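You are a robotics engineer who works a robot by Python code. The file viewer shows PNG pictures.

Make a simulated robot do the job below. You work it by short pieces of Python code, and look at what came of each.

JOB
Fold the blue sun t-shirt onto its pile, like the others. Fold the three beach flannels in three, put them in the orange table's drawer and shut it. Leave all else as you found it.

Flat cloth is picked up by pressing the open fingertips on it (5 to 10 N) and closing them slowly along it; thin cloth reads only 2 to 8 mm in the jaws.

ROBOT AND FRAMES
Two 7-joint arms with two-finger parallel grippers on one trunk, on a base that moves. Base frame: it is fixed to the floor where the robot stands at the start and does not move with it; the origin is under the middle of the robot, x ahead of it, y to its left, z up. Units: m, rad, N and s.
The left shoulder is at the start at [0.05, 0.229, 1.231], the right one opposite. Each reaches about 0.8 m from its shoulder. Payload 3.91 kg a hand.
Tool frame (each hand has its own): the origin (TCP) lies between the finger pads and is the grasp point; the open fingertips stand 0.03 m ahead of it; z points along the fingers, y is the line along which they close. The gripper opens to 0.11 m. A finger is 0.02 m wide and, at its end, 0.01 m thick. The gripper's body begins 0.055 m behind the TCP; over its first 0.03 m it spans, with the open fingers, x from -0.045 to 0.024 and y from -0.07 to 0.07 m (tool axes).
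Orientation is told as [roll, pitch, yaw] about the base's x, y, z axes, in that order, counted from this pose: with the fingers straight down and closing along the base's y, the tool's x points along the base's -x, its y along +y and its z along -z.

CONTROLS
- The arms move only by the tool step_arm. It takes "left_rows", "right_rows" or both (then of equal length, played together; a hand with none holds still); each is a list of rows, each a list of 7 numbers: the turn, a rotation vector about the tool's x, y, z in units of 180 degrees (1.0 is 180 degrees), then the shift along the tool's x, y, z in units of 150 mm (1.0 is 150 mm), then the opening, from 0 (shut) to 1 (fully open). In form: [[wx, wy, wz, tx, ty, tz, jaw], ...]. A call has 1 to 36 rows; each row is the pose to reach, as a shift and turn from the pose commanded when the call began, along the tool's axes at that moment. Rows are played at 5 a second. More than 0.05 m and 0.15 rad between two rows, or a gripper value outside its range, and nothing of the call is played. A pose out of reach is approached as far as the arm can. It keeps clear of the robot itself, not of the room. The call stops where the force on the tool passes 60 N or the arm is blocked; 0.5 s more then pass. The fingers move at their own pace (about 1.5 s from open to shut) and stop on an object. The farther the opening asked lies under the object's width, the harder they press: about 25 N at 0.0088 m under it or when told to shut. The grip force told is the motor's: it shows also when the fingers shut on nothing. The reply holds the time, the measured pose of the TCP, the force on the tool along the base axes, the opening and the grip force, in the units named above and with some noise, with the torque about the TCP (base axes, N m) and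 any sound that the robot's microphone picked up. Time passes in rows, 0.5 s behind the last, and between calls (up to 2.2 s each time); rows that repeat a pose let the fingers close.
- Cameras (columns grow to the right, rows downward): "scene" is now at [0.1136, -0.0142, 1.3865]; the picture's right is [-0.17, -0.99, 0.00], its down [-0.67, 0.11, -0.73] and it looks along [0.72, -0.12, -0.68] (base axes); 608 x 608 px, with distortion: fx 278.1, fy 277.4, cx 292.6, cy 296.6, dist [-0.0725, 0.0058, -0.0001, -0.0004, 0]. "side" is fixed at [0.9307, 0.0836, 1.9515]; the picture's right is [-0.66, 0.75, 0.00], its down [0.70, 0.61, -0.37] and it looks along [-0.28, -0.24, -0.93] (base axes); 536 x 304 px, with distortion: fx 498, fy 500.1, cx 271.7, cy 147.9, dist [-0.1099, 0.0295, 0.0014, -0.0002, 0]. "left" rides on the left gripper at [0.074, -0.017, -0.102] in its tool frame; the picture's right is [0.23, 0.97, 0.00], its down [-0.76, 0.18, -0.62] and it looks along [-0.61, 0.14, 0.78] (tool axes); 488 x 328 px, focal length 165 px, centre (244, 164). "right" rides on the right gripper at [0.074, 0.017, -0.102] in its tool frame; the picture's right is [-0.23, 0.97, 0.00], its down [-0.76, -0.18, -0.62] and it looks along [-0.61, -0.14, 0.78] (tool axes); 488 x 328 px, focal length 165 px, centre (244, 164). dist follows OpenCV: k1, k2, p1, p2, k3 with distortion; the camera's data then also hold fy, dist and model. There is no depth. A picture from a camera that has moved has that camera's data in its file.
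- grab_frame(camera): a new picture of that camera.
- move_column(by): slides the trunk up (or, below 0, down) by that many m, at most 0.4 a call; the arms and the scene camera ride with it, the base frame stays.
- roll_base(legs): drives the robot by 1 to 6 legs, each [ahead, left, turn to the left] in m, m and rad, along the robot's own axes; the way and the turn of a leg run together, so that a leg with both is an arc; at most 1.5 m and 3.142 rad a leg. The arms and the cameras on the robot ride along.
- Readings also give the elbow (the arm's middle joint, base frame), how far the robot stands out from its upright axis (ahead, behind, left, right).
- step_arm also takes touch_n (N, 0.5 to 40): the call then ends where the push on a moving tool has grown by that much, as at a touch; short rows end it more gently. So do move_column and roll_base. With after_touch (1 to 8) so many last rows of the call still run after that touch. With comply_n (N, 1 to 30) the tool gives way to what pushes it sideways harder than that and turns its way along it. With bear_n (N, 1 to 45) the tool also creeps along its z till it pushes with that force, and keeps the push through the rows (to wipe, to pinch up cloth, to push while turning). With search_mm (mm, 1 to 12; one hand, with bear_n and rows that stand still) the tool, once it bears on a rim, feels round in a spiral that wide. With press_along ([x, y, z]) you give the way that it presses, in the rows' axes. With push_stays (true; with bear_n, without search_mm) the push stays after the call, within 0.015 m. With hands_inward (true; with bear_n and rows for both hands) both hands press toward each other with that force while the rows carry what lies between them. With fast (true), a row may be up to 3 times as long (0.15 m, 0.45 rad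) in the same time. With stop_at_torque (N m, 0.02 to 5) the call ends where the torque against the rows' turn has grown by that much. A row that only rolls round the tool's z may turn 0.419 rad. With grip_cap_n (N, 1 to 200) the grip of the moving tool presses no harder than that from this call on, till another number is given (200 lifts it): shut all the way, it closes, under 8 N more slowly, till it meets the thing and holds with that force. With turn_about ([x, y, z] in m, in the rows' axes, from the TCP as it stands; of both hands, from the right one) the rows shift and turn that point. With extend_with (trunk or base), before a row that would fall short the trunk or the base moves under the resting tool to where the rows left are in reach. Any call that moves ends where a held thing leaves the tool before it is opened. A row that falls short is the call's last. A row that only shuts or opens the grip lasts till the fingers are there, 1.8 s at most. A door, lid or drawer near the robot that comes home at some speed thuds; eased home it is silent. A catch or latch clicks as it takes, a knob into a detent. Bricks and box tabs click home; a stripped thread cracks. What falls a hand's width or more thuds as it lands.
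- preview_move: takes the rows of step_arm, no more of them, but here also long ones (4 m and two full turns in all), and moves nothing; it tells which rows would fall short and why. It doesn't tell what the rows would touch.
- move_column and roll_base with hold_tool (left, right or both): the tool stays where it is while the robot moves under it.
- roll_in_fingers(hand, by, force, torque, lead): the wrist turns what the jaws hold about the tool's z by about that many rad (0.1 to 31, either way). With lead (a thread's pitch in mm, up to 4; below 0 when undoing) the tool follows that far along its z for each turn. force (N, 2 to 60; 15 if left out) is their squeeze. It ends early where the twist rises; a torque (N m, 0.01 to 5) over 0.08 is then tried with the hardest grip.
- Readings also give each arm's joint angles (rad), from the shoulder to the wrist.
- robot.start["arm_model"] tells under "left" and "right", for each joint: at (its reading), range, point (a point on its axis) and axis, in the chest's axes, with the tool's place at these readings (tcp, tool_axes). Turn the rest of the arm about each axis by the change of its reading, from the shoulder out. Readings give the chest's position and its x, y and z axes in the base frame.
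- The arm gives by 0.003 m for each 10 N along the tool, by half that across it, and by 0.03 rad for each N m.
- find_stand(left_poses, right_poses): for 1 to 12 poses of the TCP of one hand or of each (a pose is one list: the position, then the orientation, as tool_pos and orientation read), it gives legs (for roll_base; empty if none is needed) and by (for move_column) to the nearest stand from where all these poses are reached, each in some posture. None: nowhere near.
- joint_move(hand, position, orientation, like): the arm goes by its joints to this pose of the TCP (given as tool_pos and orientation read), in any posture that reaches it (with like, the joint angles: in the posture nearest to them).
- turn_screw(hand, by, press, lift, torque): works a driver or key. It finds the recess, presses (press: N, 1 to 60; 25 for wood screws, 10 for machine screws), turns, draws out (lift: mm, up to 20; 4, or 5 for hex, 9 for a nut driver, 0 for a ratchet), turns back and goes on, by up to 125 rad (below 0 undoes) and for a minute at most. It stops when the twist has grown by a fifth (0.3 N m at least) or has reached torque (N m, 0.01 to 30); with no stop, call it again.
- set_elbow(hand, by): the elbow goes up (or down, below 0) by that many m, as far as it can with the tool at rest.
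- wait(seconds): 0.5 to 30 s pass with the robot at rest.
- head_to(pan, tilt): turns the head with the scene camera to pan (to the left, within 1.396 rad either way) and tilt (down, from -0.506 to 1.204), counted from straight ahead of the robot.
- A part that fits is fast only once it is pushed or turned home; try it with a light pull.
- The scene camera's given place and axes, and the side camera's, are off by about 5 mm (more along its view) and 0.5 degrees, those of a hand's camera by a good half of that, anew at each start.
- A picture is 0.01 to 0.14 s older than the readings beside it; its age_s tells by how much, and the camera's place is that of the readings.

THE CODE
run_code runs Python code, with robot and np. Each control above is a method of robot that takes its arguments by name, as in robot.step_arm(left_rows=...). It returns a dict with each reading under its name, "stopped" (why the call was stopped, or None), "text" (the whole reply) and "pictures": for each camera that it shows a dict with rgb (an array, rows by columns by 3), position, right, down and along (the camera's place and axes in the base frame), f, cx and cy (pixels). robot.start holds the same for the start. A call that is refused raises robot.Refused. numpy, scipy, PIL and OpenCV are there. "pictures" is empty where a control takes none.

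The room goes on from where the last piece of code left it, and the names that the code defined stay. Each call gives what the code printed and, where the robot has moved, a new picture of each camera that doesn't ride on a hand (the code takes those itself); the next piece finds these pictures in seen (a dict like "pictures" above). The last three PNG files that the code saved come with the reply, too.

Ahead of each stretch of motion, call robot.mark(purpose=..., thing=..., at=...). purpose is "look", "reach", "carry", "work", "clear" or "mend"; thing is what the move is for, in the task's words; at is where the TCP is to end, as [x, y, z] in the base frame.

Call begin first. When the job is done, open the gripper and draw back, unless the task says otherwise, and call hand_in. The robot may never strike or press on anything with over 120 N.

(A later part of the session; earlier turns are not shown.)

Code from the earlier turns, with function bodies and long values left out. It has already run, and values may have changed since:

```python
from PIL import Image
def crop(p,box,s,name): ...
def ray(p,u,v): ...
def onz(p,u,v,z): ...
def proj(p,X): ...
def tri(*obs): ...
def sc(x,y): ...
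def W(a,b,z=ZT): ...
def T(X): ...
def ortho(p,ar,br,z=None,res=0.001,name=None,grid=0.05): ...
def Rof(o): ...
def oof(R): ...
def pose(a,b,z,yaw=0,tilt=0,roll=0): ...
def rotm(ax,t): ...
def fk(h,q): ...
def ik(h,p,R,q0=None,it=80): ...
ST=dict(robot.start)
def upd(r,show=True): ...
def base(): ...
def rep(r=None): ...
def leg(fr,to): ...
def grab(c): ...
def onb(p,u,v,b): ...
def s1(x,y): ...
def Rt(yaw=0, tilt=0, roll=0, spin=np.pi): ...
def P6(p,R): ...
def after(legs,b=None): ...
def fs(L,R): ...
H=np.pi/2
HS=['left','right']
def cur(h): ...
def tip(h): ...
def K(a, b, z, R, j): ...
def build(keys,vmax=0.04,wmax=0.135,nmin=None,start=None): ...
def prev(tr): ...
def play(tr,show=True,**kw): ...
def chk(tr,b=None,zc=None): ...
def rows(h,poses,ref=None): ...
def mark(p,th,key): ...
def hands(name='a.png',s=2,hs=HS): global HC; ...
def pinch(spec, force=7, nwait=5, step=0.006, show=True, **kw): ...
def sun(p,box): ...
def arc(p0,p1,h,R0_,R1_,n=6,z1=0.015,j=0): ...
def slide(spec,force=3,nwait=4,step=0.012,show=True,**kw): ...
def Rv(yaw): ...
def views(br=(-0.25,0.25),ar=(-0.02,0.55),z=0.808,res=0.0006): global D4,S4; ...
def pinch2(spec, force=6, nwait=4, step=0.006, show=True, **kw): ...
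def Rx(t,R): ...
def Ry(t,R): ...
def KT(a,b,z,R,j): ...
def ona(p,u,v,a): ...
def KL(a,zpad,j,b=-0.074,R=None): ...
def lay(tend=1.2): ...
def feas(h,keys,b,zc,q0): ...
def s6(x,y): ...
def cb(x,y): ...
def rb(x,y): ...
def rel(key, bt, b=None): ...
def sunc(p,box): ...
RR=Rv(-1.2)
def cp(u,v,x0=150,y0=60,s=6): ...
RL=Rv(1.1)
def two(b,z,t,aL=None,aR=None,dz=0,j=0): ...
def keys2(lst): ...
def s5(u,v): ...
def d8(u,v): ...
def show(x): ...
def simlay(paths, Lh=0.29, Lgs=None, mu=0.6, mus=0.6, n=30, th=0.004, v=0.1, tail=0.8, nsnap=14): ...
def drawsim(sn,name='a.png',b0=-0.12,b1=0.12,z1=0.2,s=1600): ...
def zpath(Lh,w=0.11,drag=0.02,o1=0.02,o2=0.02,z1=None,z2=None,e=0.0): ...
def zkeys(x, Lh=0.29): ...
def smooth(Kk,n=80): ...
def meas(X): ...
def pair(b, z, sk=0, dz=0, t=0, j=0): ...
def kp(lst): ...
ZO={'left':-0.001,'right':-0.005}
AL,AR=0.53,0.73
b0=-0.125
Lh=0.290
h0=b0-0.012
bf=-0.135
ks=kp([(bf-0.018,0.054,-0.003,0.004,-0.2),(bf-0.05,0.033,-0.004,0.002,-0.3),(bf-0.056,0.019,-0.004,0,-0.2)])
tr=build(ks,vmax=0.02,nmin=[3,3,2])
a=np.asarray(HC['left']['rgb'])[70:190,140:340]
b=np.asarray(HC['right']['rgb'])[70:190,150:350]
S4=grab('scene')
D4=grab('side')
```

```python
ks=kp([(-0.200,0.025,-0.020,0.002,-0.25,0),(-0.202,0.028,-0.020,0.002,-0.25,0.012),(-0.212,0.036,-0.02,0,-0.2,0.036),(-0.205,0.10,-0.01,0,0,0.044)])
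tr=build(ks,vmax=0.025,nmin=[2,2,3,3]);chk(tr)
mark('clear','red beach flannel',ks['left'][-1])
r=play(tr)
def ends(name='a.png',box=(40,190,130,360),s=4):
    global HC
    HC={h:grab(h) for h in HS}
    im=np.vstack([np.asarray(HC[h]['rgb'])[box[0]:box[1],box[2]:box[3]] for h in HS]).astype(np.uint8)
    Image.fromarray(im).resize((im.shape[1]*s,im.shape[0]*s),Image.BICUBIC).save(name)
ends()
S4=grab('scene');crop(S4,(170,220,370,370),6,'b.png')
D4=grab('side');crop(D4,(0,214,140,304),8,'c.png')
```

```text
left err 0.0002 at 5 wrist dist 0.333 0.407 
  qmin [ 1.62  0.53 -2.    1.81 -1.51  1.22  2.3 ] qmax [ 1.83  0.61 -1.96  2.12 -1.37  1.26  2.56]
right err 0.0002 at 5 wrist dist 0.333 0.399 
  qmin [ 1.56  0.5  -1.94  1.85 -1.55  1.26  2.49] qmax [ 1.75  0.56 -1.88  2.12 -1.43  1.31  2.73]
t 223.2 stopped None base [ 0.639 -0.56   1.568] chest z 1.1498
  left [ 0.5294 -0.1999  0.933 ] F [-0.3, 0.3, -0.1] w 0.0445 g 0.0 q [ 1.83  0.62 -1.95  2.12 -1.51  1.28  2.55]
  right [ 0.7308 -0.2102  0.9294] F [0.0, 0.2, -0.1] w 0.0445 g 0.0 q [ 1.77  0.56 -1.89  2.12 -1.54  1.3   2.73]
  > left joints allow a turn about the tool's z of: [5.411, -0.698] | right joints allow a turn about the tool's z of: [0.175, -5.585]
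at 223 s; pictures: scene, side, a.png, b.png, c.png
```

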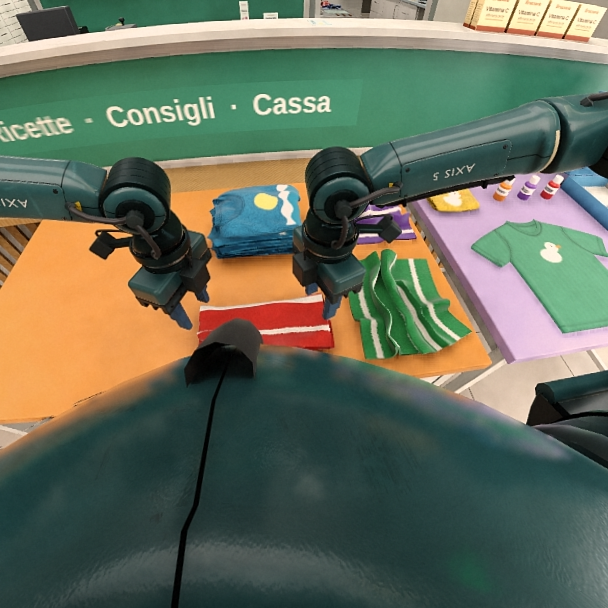

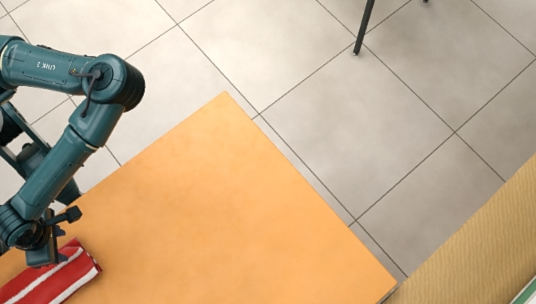

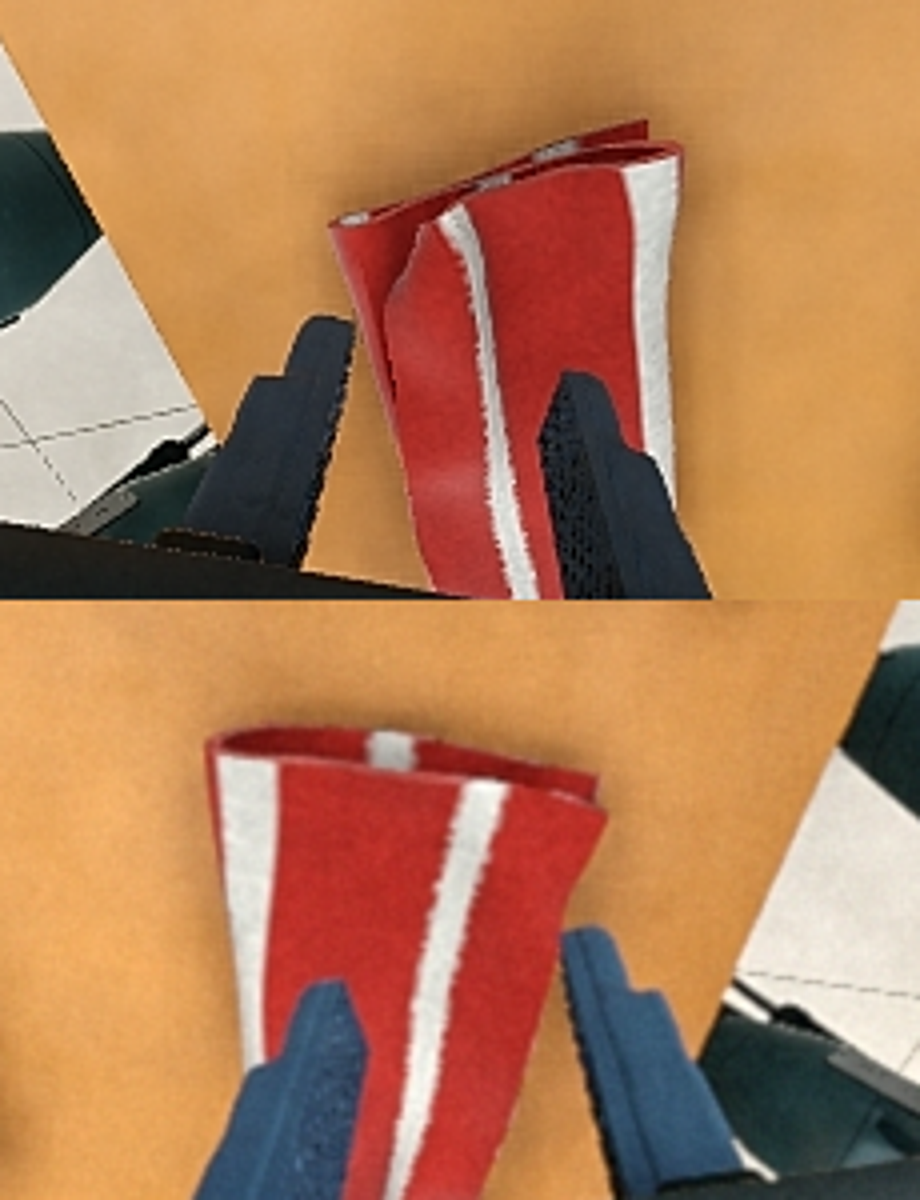

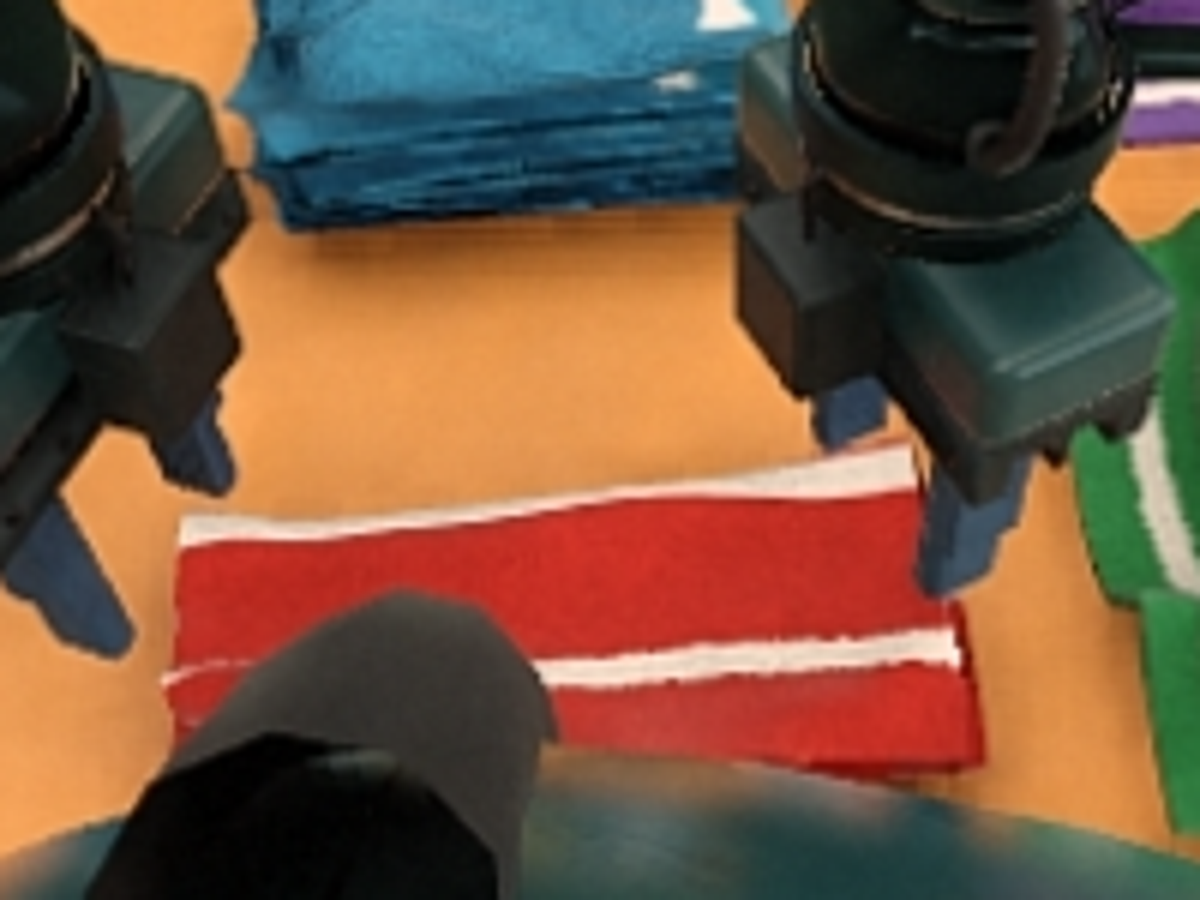

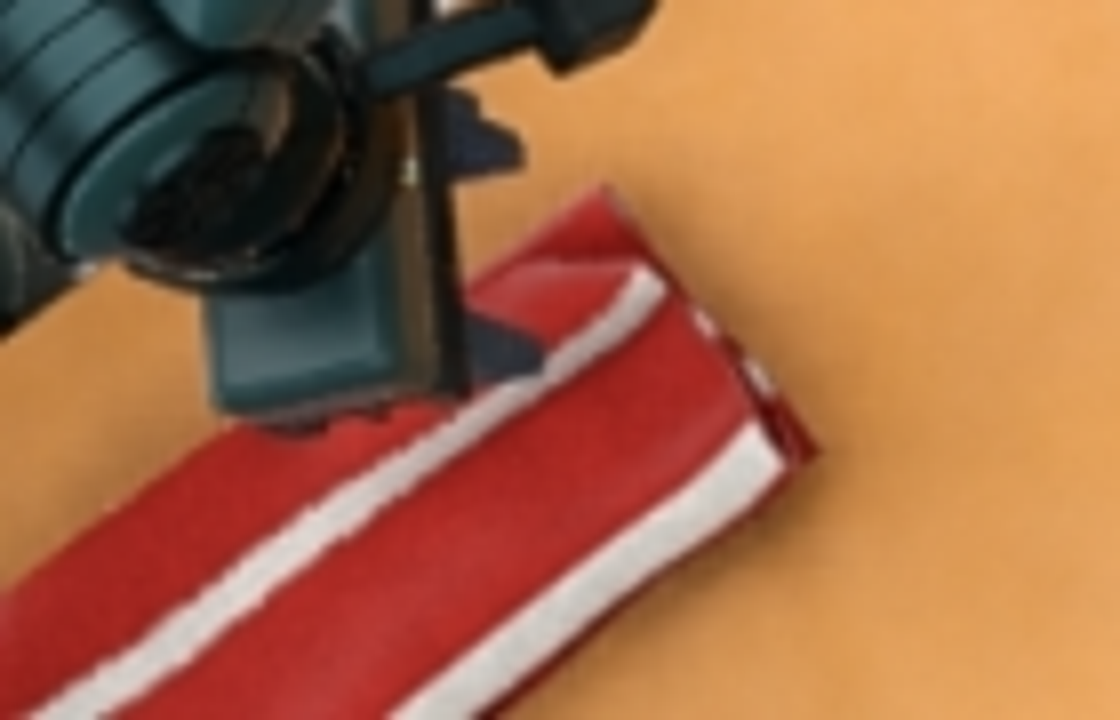

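```python
crop(HC['left'],(200,60,310,150),10,'a.png')
ortho(HC['left'],(0.47,0.65),(-0.28,-0.10),z=0.814,res=0.0002,name='b.png',grid=0.02)
print(tri((HC['left'],130+427/4,40+224/4),(D4,635/8,214+262/8)))
print(T(tri((HC['left'],130+427/4,40+224/4),(D4,635/8,214+262/8))[0]) if isinstance(tri((HC['left'],130+427/4,40+224/4),(D4,635/8,214+262/8)),tuple) else T(tri((HC['left'],130+427/4,40+224/4),(D4,635/8,214+262/8))))
```

```text
(array([ 1.0697, -0.3794,  0.8316]), [0.001, 0.001])
[ 0.50996264 -0.20322414  0.8316    ]
at 223 s; pictures: a.png, b.png
```

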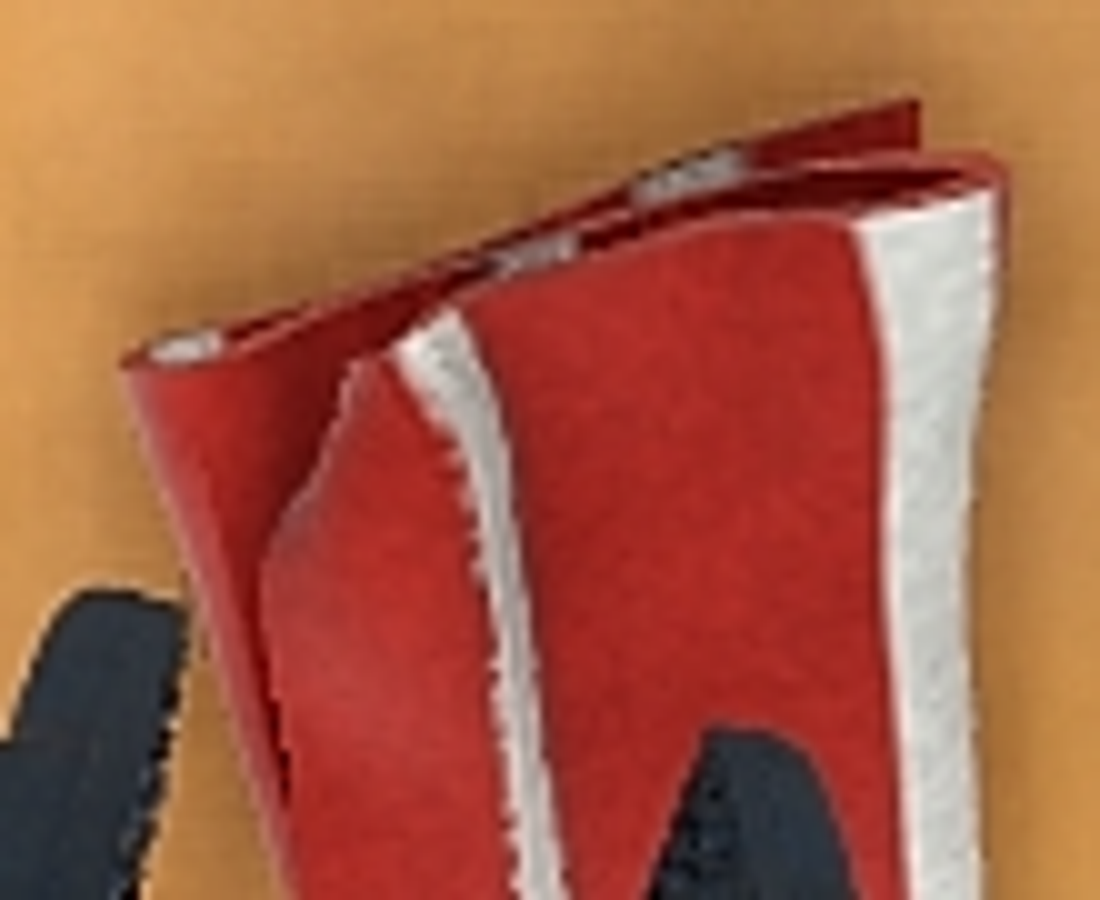

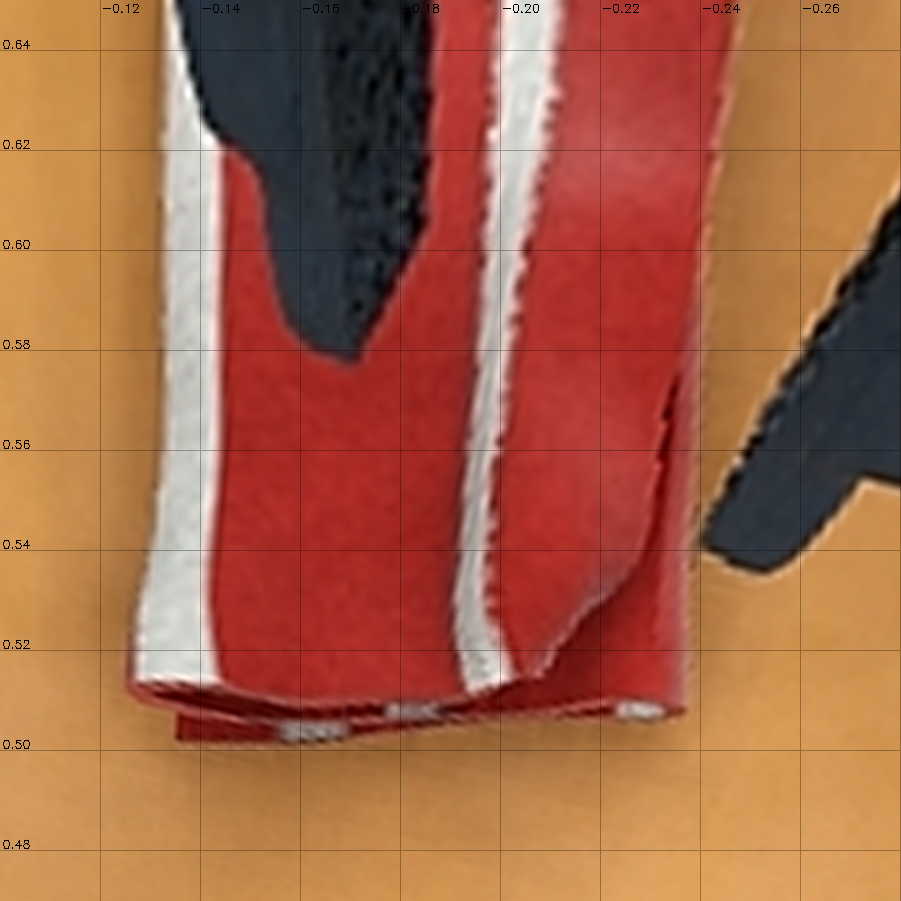

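```python
S4=grab('scene');HC['right']=grab('right')
ortho(S4,(0.76,1.08),(-0.32,0.08),z=0.806,res=0.0004,name='a.png',grid=0.02)
ortho(HC['right'],(0.76,1.0),(-0.32,0.08),z=0.803,res=0.0004,name='b.png',grid=0.02)
crop(HC['right'],(0,0,488,200),2.5,'c.png')
```

```text
at 223 s; pictures: a.png, b.png, c.png
```

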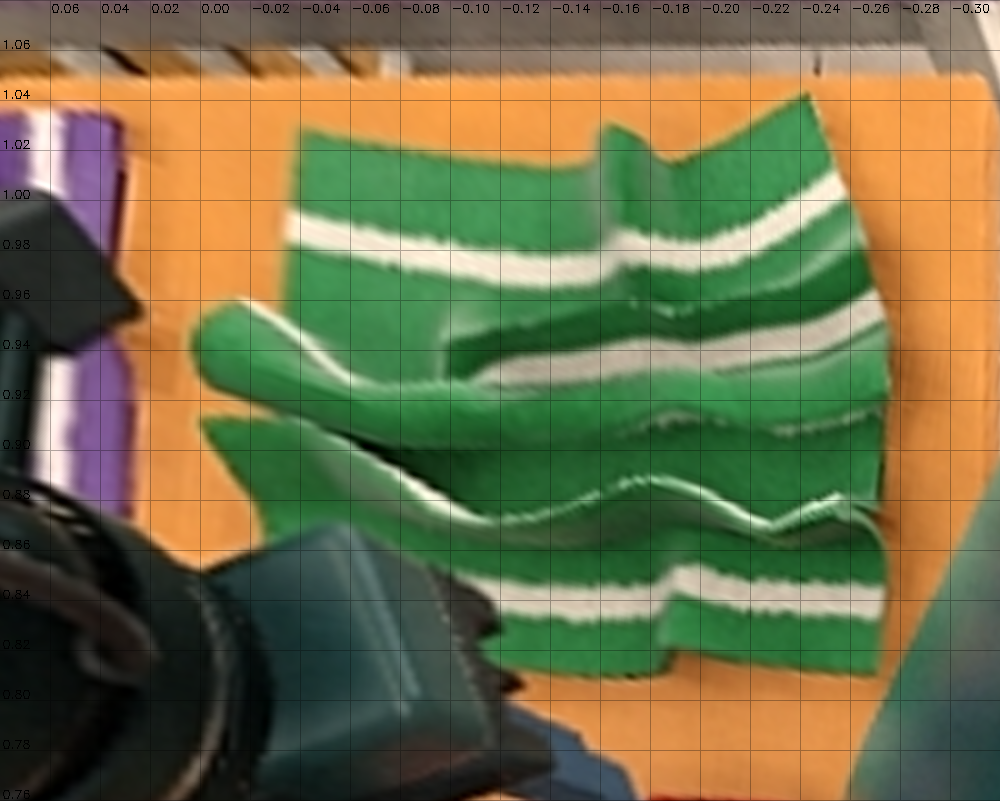

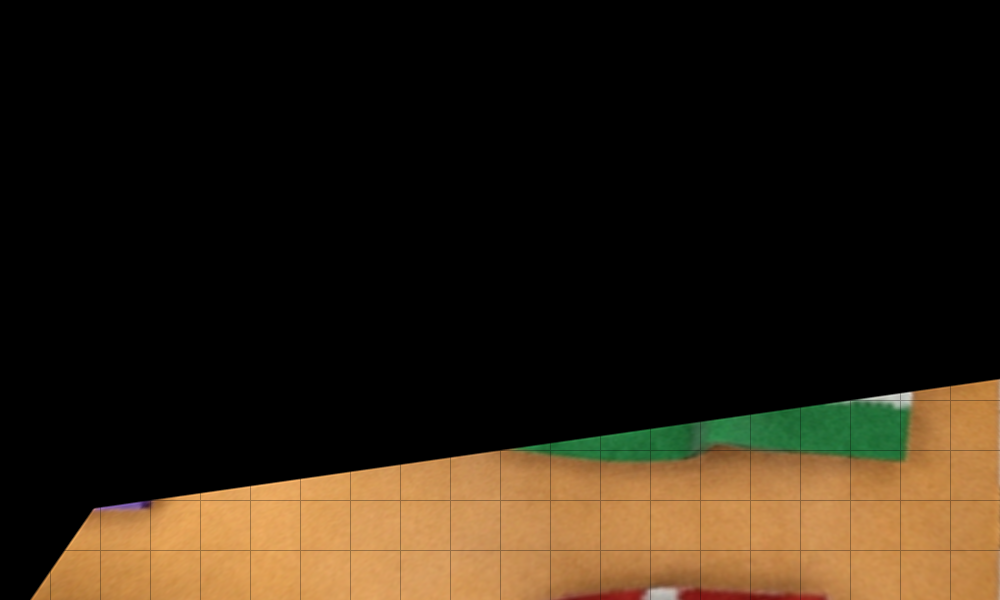

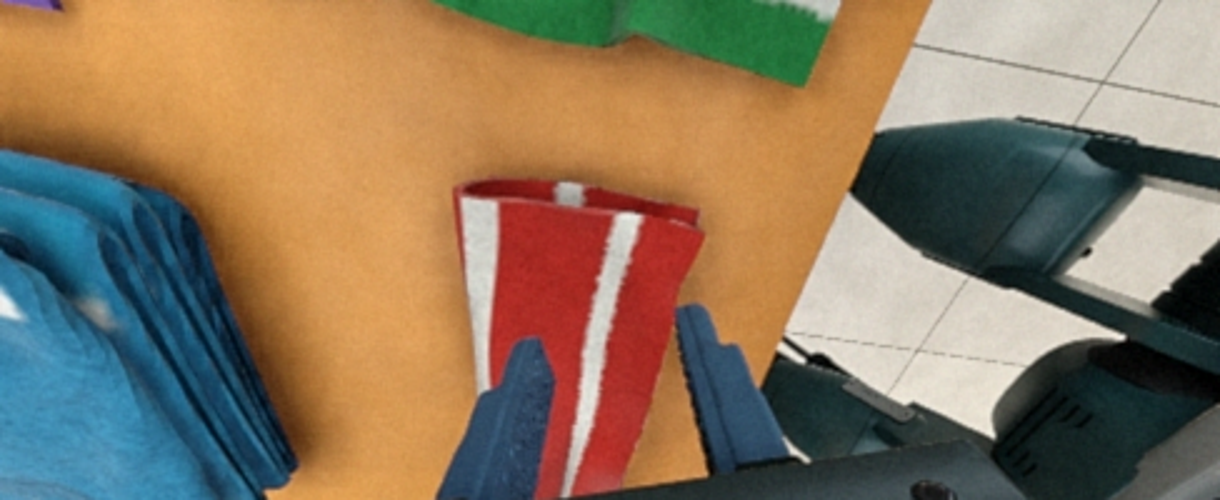

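```python
print({k:v for k,v in ST.items() if k not in('pictures','text') and not k.startswith(('left','right'))})
print(r['text'])
for uv,z in [((850/2.5,185/2.5),0.0),((850/2.5,185/2.5),0.1),((850/2.5,185/2.5),0.2),((880/2.5,130/2.5),0.1),((880/2.5,130/2.5),0.2)]:
    print(z,T(onz(HC['right'],*uv,z)).round(3))
crop(S4,(380,300,608,460),5,'a.png')
```

```text
{'stopped': None, 'time': 223.2, 'trunk travel left (down, up)': [-0.371, 0.132], 'robot x, y, heading': [1.14, -0.7522, 1.406], 'stands out': [0.42, 0.3, 0.46, 0.44], 'chest position': [1.1417, -0.7531, 1.1498], 'chest axes': [[0.1655, 0.9862, 0.0], [-0.9862, 0.1655, 0.0], [0.0, 0.0, 1.0]], 'head pan, tilt': [-0.12, 0.949], 'arm_model': {'left': {'at': [1.53048, 0.48869, -1.57376, 1.76592, -1.61234, 1.54968, -1.87117], 'range': [[-1.15192, 2.96706], [-0.40143, 2.56563], [-2.56563, 2.56563], [0.03491, 2.51327], [-2.86234, 2.86234], [-2.00713, 2.00713], [-3.00197, 3.00197]], 'point': [[0.05, 0.1646, 0.0], [0.05, 0.229, 0.0], [0.1321, 0.2727, -0.0033], [0.3329, 0.3569, -0.0115], [0.3797, 0.2707, -0.0137], [0.4387, 0.0755, -0.0166], [0.4389, 0.0752, -0.0716]], 'axis': [[0.0, -1.0, 0.0], [0.0404, 0.0, 0.9992], [-0.8823, -0.4694, 0.0356], [-0.0417, 0.0026, -0.9991], [-0.2889, 0.9573, 0.0145], [0.9574, 0.2888, 0.0024], [-0.0042, 0.0056, 1.0]], 'slides': [False, False, False, False, False, False, False], 'tcp': [0.4395, 0.0744, -0.2066], 'tool_axes': [[-1.0, 0.0073, -0.0042], [0.0073, 1.0, -0.0055], [0.0042, -0.0056, -1.0]]}, 'right': {'at': [0.86882, 1.0088, -1.05348, 2.22233, -1.9059, 1.701, -2.04186], 'range': [[-1.15192, 2.96706], [-0.40143, 2.56563], [-2.56563, 2.56563], [0.03491, 2.51327], [-2.86234, 2.86234], [-2.00713, 2.00713], [-3.00197, 3.00197]], 'point': [[0.05, -0.1646, 0.0], [0.05, -0.229, 0.0], [0.0878,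 -0.3077, -0.032], [0.1938, -0.4821, -0.1086], [0.2545, -0.4053, -0.1027], [0.347, -0.2255, -0.0759], [0.3467, -0.2252, -0.1309]], 'axis': [[0.0, -1.0, 0.0], [-0.6458, 0.0, -0.7635], [0.4069, -0.8462, -0.3441], [0.2417, -0.2636, 0.9339], [0.4538, 0.8814, 0.1313], [-0.8895, 0.4569, 0.0071], [-0.0056, 0.0046, -1.0]], 'slides': [False, False, False, False, False, False, False], 'tcp': [0.346, -0.2246, -0.2659], 'tool_axes': [[-1.0, 0.0034, 0.0056], [0.0034, 1.0, 0.0046], [-0.0056, 0.0046, -1.0]]}}}
time: 223.2
left_tool_pos: [1.0894, -0.3793, 0.933]
left_orientation: [-0.002, 0.005, -0.634]
left_ft_force: [-0.3, 0.3, -0.1]
left_wrist_torque: [-0.03, -0.05, 0.0]
left_width: 0.0445
left_finger_force: 0.0
left_joint angles: [1.831, 0.625, -1.948, 2.124, -1.506, 1.278, 2.553]
left_elbow: [0.8029, -0.3859, 1.21]
right_tool_pos: [1.2865, -0.4219, 0.9294]
right_orientation: [-0.004, -0.002, -2.932]
right_ft_force: [0.0, 0.2, -0.1]
right_wrist_torque: [-0.02, -0.01, 0.0]
right_width: 0.0445
right_finger_force: 0.0
right_joint angles: [1.77, 0.559, -1.888, 2.121, -1.538, 1.3, 2.728]
right_elbow: [1.566, -0.501, 1.1982]
left joints allow a turn about the tool's z of: [5.411, -0.698]
right joints allow a turn about the tool's z of: [0.175, -5.585]
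trunk travel left (down, up): [-0.371, 0.132]
robot x, y, heading: [1.14, -0.7522, 1.406]
stands out: [0.42, 0.3, 0.46, 0.44]
chest position: [1.1417, -0.7531, 1.1498]
chest axes: [[0.1655, 0.9862, 0.0], [-0.9862, 0.1655, 0.0], [0.0, 0.0, 1.0]]
head pan, tilt: [-0.12, 0.949]
0.0 [ 0.7   -0.752  0.   ]
0.1 [ 0.71  -0.698  0.1  ]
0.2 [ 0.72  -0.644  0.2  ]
0.1 [ 0.804 -0.708  0.1  ]
0.2 [ 0.804 -0.653  0.2  ]
at 223 s; pictures: a.png
```

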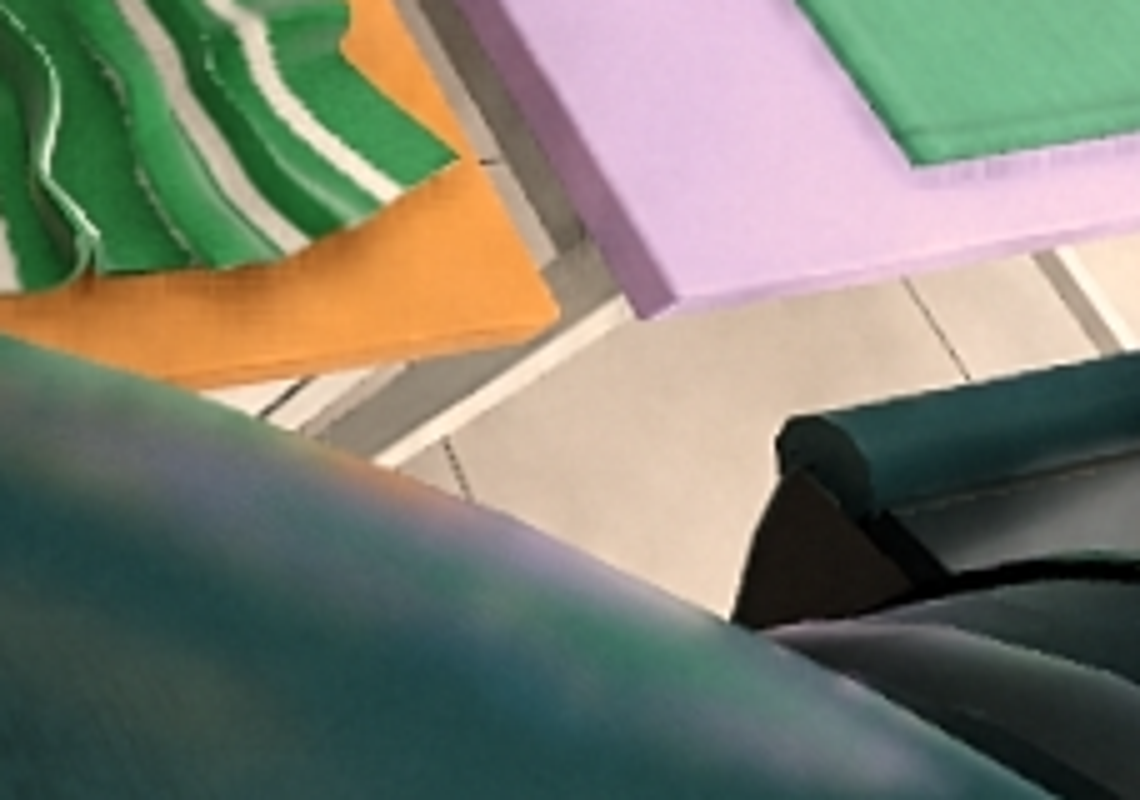

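```python
print(robot.start['stands out'],list(robot.start['pictures']))
pics={k:v for k,v in globals().items() if isinstance(v,dict) and 'rgb' in v}
for k,v in pics.items(): print(k,np.asarray(v['rgb']).shape,T(np.array(v['position'])).round(2),np.round(v['along'],2))
for k,v in list(globals().items()):
    if isinstance(v,dict) and v and all(isinstance(x,dict) and 'rgb' in x for x in v.values()): print('set',k,{kk:T(np.array(x['position'])).round(2).tolist() for kk,x in v.items()})
P0=robot.start['pictures']
im=[np.asarray(P0[c]['rgb']).astype(np.uint8) for c in P0 if c in('left','right')]
if im: Image.fromarray(np.vstack(im)).resize((976,1312)).save('a.png')
crop(P0['side'],(0,0,536,304),2,'b.png')
```

```text
[0.49, 0.3, 0.41, 0.55] ['scene', 'right', 'left', 'side']
S (608, 608, 3) [-0.49  0.    1.39] [ 0.72 -0.12 -0.68]
D (304, 536, 3) [0.3  0.23 1.95] [-0.28 -0.24 -0.93]
S1 (608, 608, 3) [-0.13 -0.63  1.39] [ 0.65  0.33 -0.68]
D1 (304, 536, 3) [0.3  0.23 1.95] [-0.28 -0.24 -0.93]
S2 (608, 608, 3) [ 0.31 -0.37  1.29] [ 0.14  0.56 -0.81]
D2 (304, 536, 3) [0.3  0.23 1.95] [-0.28 -0.24 -0.93]
S3 (608, 608, 3) [ 0.31 -0.37  1.29] [ 0.14  0.57 -0.81]
D3 (304, 536, 3) [0.3  0.23 1.95] [-0.28 -0.24 -0.93]
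S4 (608, 608, 3) [ 0.65 -0.46  1.29] [ 0.16  0.56 -0.81]
D4 (304, 536, 3) [0.3  0.23 1.95] [-0.28 -0.24 -0.93]
HR0 (328, 488, 3) [0.48 0.2  0.93] [-0.26 -0.75 -0.61]
D5 (304, 536, 3) [0.3  0.23 1.95] [-0.28 -0.24 -0.93]
C2 (328, 488, 3) [-0.12  0.    0.79] [ 0.68 -0.73  0.12]
S5 (608, 608, 3) [ 0.46 -0.4   1.29] [ 0.3   0.5  -0.81]
S6 (608, 608, 3) [ 0.46 -0.4   1.29] [ 0.3   0.5  -0.81]
CA (328, 488, 3) [0.45 0.02 0.93] [ 0.8   0.49 -0.34]
CB (328, 488, 3) [0.38 0.03 0.99] [ 0.75  0.49 -0.45]
CC (328, 488, 3) [0.63 0.11 1.02] [ 0.21 -0.17 -0.96]
CD (328, 488, 3) [0.59 0.09 1.12] [-0.1  -0.41 -0.91]
CR (328, 488, 3) [ 0.75 -0.19  1.1 ] [-0.16 -0.6  -0.78]
CR0 (328, 488, 3) [ 0.75 -0.19  1.1 ] [-0.16 -0.6  -0.78]
set seen {'scene': [0.65, -0.46, 1.29], 'side': [0.3, 0.23, 1.95]}
set HC {'left': [0.46, -0.18, 1.04], 'right': [0.81, -0.2, 1.03]}
set pics {'S': [-0.49, 0.0, 1.39], 'D': [0.3, 0.23, 1.95], 'S1': [-0.13, -0.63, 1.39], 'D1': [0.3, 0.23, 1.95], 'S2': [0.31, -0.37, 1.29], 'D2': [0.3, 0.23, 1.95], 'S3': [0.31, -0.37, 1.29], 'D3': [0.3, 0.23, 1.95], 'S4': [0.65, -0.46, 1.29], 'D4': [0.3, 0.23, 1.95], 'HR0': [0.48, 0.2, 0.93], 'D5': [0.3, 0.23, 1.95], 'C2': [-0.12, 0.0, 0.79], 'S5': [0.46, -0.4, 1.29], 'S6': [0.46, -0.4, 1.29], 'CA': [0.45, 0.02, 0.93], 'CB': [0.38, 0.03, 0.99], 'CC': [0.63, 0.11, 1.02], 'CD': [0.59, 0.09, 1.12], 'CR': [0.75, -0.19, 1.1], 'CR0': [0.75, -0.19, 1.1]}
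at 223 s; pictures: a.png, b.png
```

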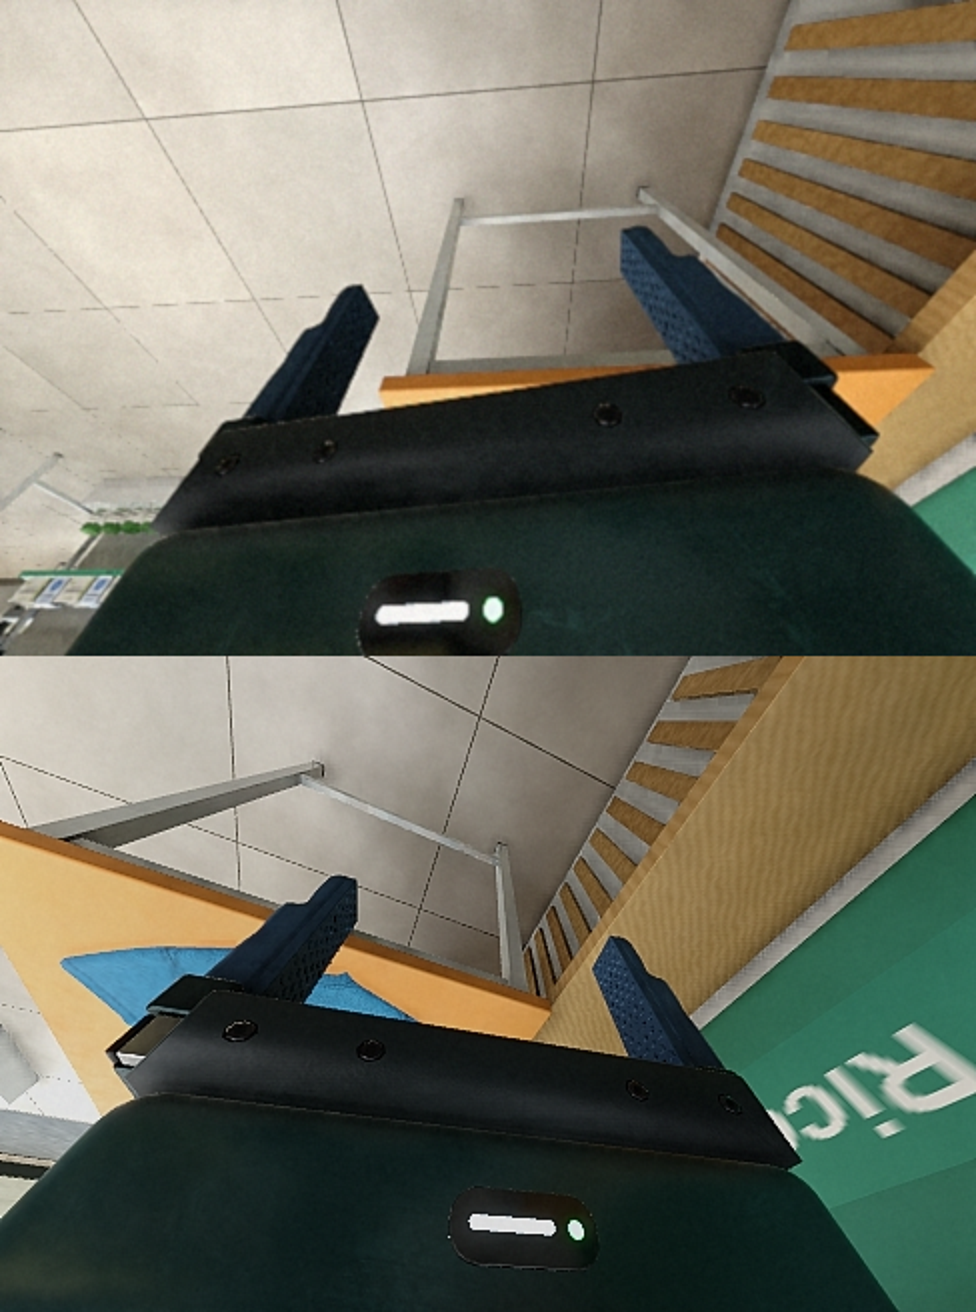

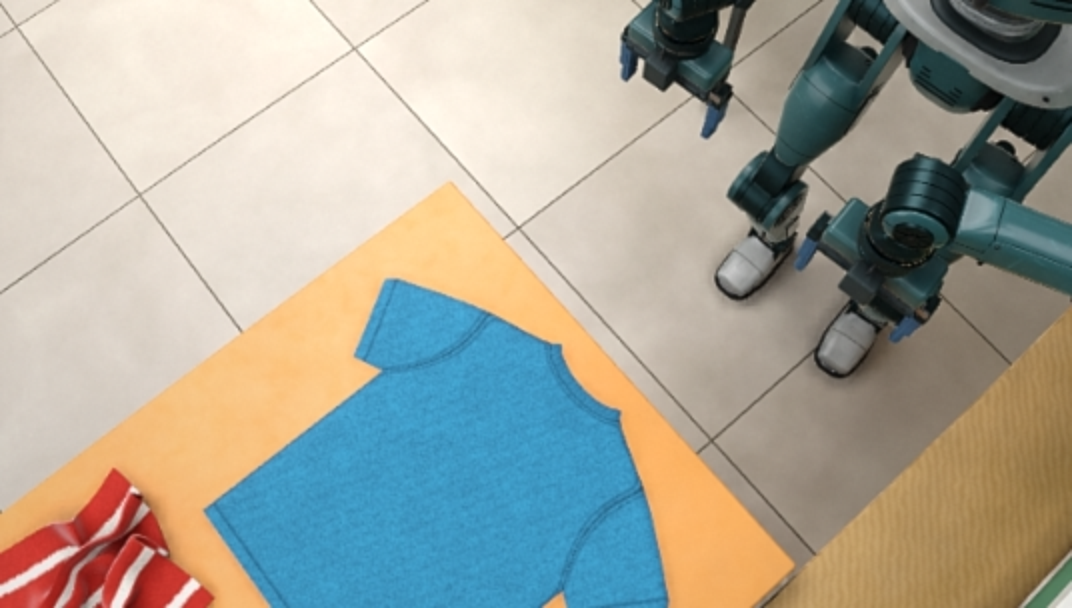

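```python
for uv,z in [((727,296),0.02),((825,374),0.02),((735,185),0.15)]:
    print(onz(P0['side'],uv[0]/2,uv[1]/2,z).round(3))
for z in (0.7,0.8,0.9): print(z,onz(P0['side'],935/2,105/2,z).round(3),onz(P0['side'],960/2,75/2,z).round(3))
qL=np.array(ST['left_joint angles']);qR=np.array(ST['right_joint angles'])
def test(B,zc,L,R):
    for h,ks,q in (('left',L,qL),('right',R,qR)):
        for (e,q_,el),k in zip(feas(h,ks,B,zc,q),ks): print(h,T(k[0]).round(3),'e',round(e,4),q_.round(2),'elbow',el.round(2))
B=(0.90,-0.56,H)
print('purple + green lay')
test(B,1.12,[K(0.81,0.055,0,Rv(1.2),0),K(0.81,-0.30,0.196,Rv(1.1),0),K(0.81,-0.23,0.02,Rv(1.1),0)],[K(1.01,0.06,0,Rv(-1.2),0),K(1.01,-0.30,0.196,Rv(-1.2),0),K(1.01,-0.23,0.02,Rv(-1.2),0)])
```

```text
[ 0.105 -0.127  0.02 ]
[0.108 0.129 0.02 ]
[-0.045 -0.247  0.15 ]
0.7 [-0.056 -0.     0.7  ] [-0.129  0.001  0.7  ]
0.8 [0.023 0.007 0.8  ] [-0.044  0.007  0.8  ]
0.9 [0.101 0.013 0.9  ] [0.04  0.014 0.9  ]
purple + green lay
left [0.81  0.055 0.804] e 0.0 [ 1.51  0.07 -1.89  0.66 -1.35  1.32  1.77] elbow [ 0.67 -0.2   1.09]
left [ 0.81 -0.3   1.  ] e 0.3618 [ 1.62 -0.28 -2.36  0.66 -0.67  1.32  1.77] elbow [ 0.77 -0.22  1.12]
left [ 0.81  -0.23   0.824] e 0.2269 [ 1.6  -0.27 -2.51  0.66 -0.64  1.47  1.76] elbow [ 0.76 -0.21  1.11]
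right [1.01  0.06  0.804] e 0.0 [ 1.49  0.11 -1.85  0.66 -1.39  1.33  1.74] elbow [ 1.14 -0.2   1.09]
right [ 1.01 -0.3   1.  ] e 0.3712 [ 1.61 -0.19 -2.38  0.66 -0.64  1.33  1.74] elbow [ 1.06 -0.21  1.12]
right [ 1.01  -0.23   0.824] e 0.2342 [ 1.56 -0.17 -2.36  0.66 -0.8   1.51  1.84] elbow [ 1.06 -0.21  1.1 ]
at 223 s; pictures: none, as the robot has not moved
```

```python
robot.mark(purpose='reach',thing='green beach flannel',at=[float(x) for x in W(0.80,-0.19,0.933)])
upd(robot.roll_base(legs=[leg(base(),(0.91,-0.552,H))]))
hands('a.png',2)
S4=grab('scene');ortho(S4,(0.74,1.10),(-0.32,0.30),z=0.806,res=0.0005,name='b.png',grid=0.02)
```

```text
t 229.9 stopped stopped in leg 1: the robot was blocked (the scanner: something stands in the base's way); the commanded pose is now the measured one base [ 0.864 -0.557  1.567] chest z 1.1499
  left [ 0.7522 -0.1938  0.9328] F [-0.4, 0.1, -0.1] w 0.0445 g 0.1 q [ 1.83  0.62 -1.95  2.12 -1.51  1.28  2.55]
  right [ 0.9534 -0.2048  0.9291] F [0.0, 0.2, -0.2] w 0.0445 g 0.1 q [ 1.77  0.56 -1.89  2.12 -1.54  1.3   2.73]
  > stops so far: 1 | stopped in leg 1: the robot was blocked (the scanner: something stands in the base's way); the commanded pose is now the measured one
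at 230 s; pictures: scene, side, a.png, b.png
```

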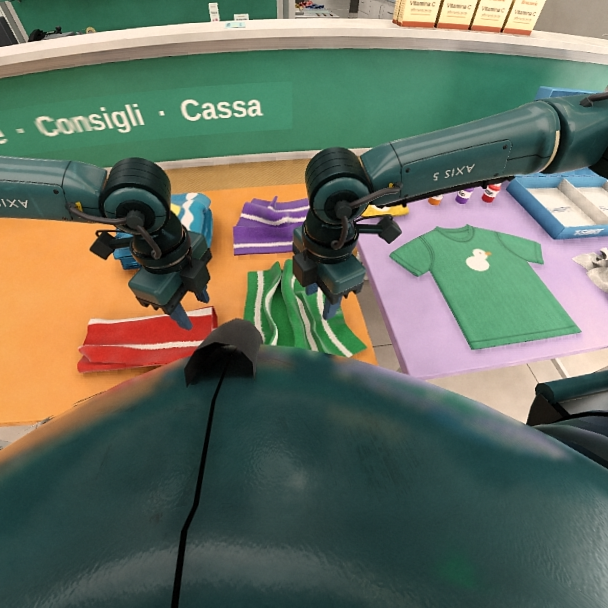

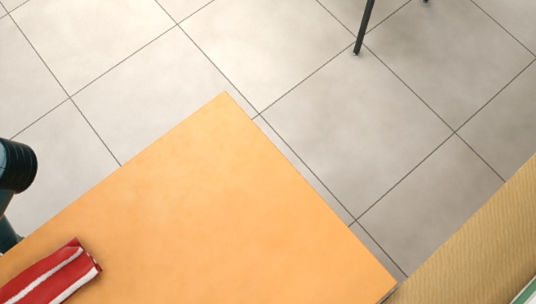

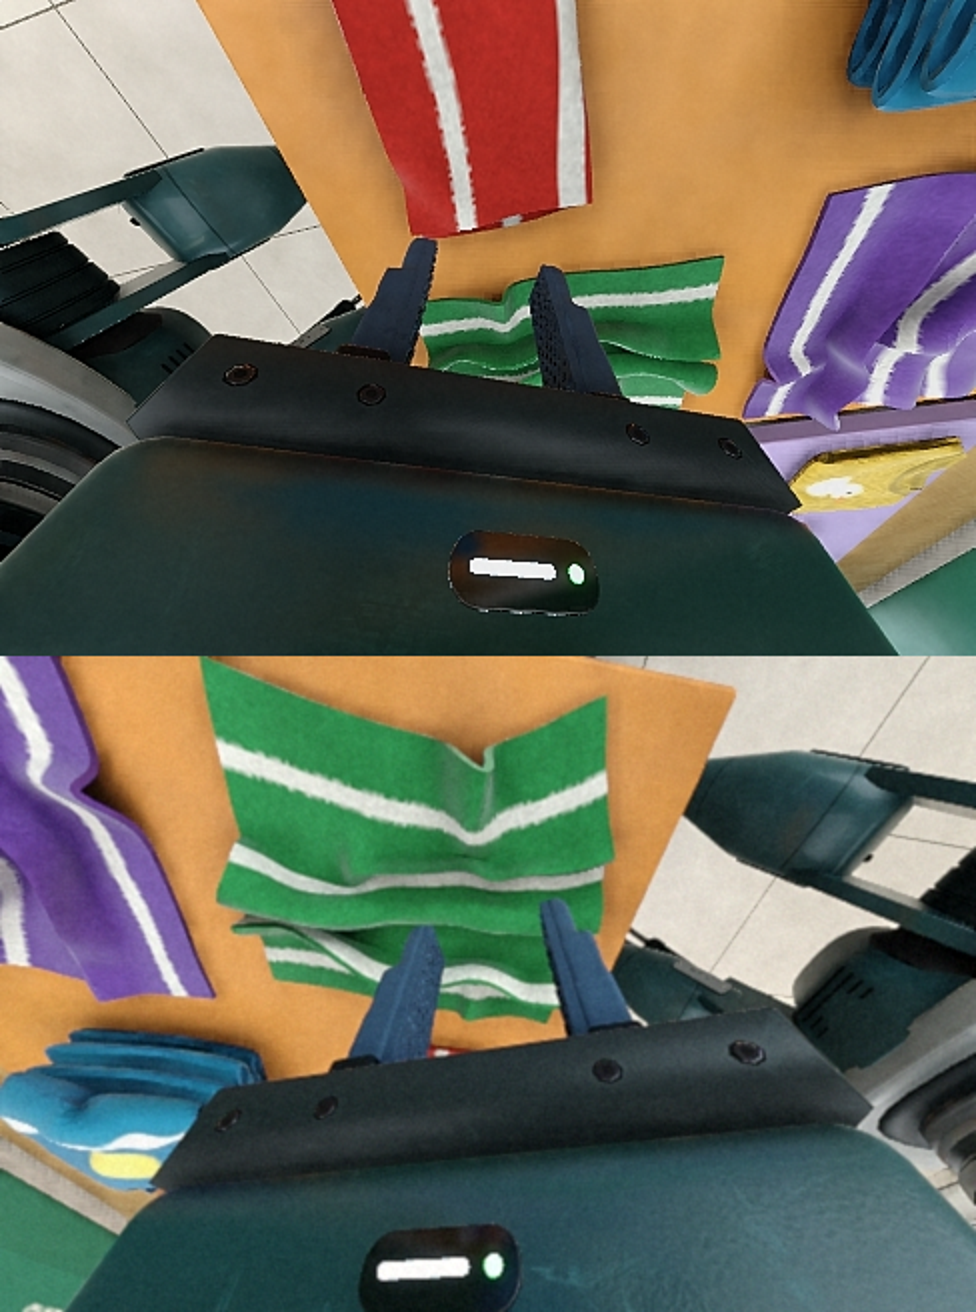

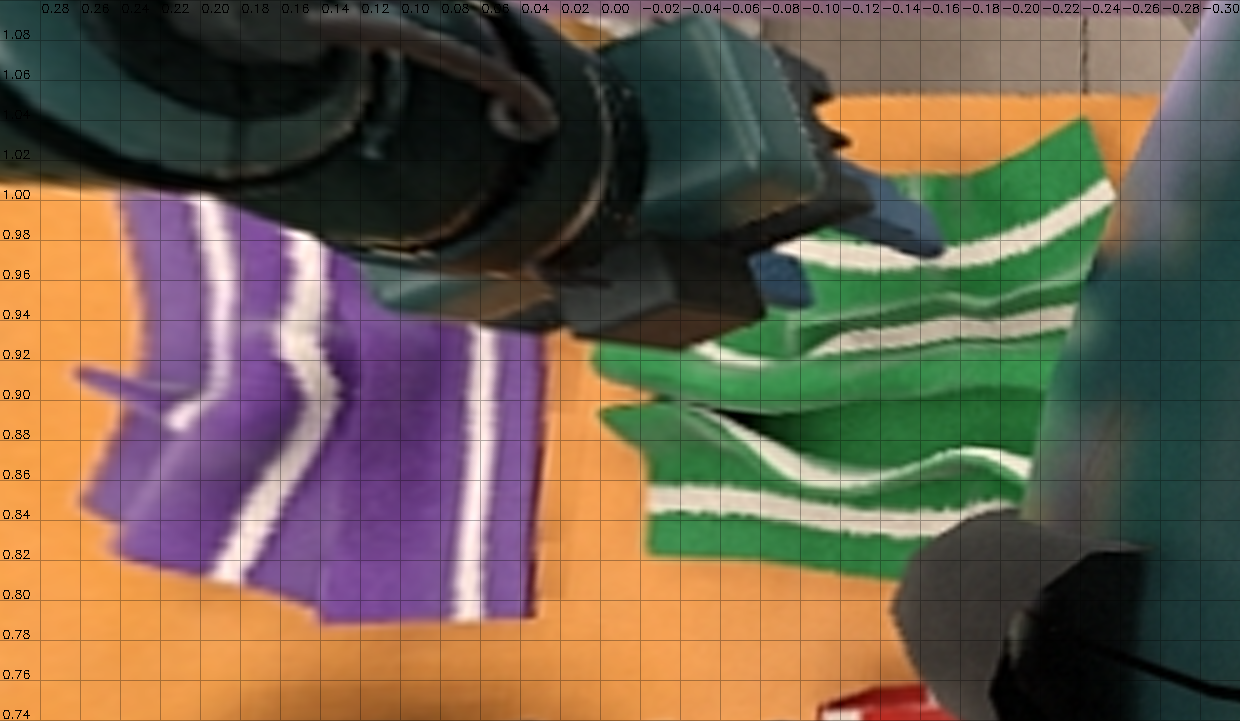

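```python
ortho(HC['right'],(0.88,1.08),(-0.32,0.10),z=0.803,res=0.00035,name='a.png',grid=0.02)
ortho(HC['left'],(0.76,1.08),(-0.32,0.16),z=0.806,res=0.0004,name='b.png',grid=0.02)
print(T(onz(HC['right'],607/2,(697-656)/2,0.803)),T(onz(HC['right'],201/2,(657-656)/2,0.803)))
print(tri((HC['right'],607/2,(697-656)/2),(S4,366,346.5)))
crop(S4,(220,180,400,370),6,'c.png')
```

```text
[ 1.0470535  -0.25359363  0.803     ] [ 1.03319901 -0.05068412  0.803     ]
(array([ 1.587 , -0.509 ,  0.8181]), [0.0048, 0.0048])
at 230 s; pictures: a.png, b.png, c.png
```

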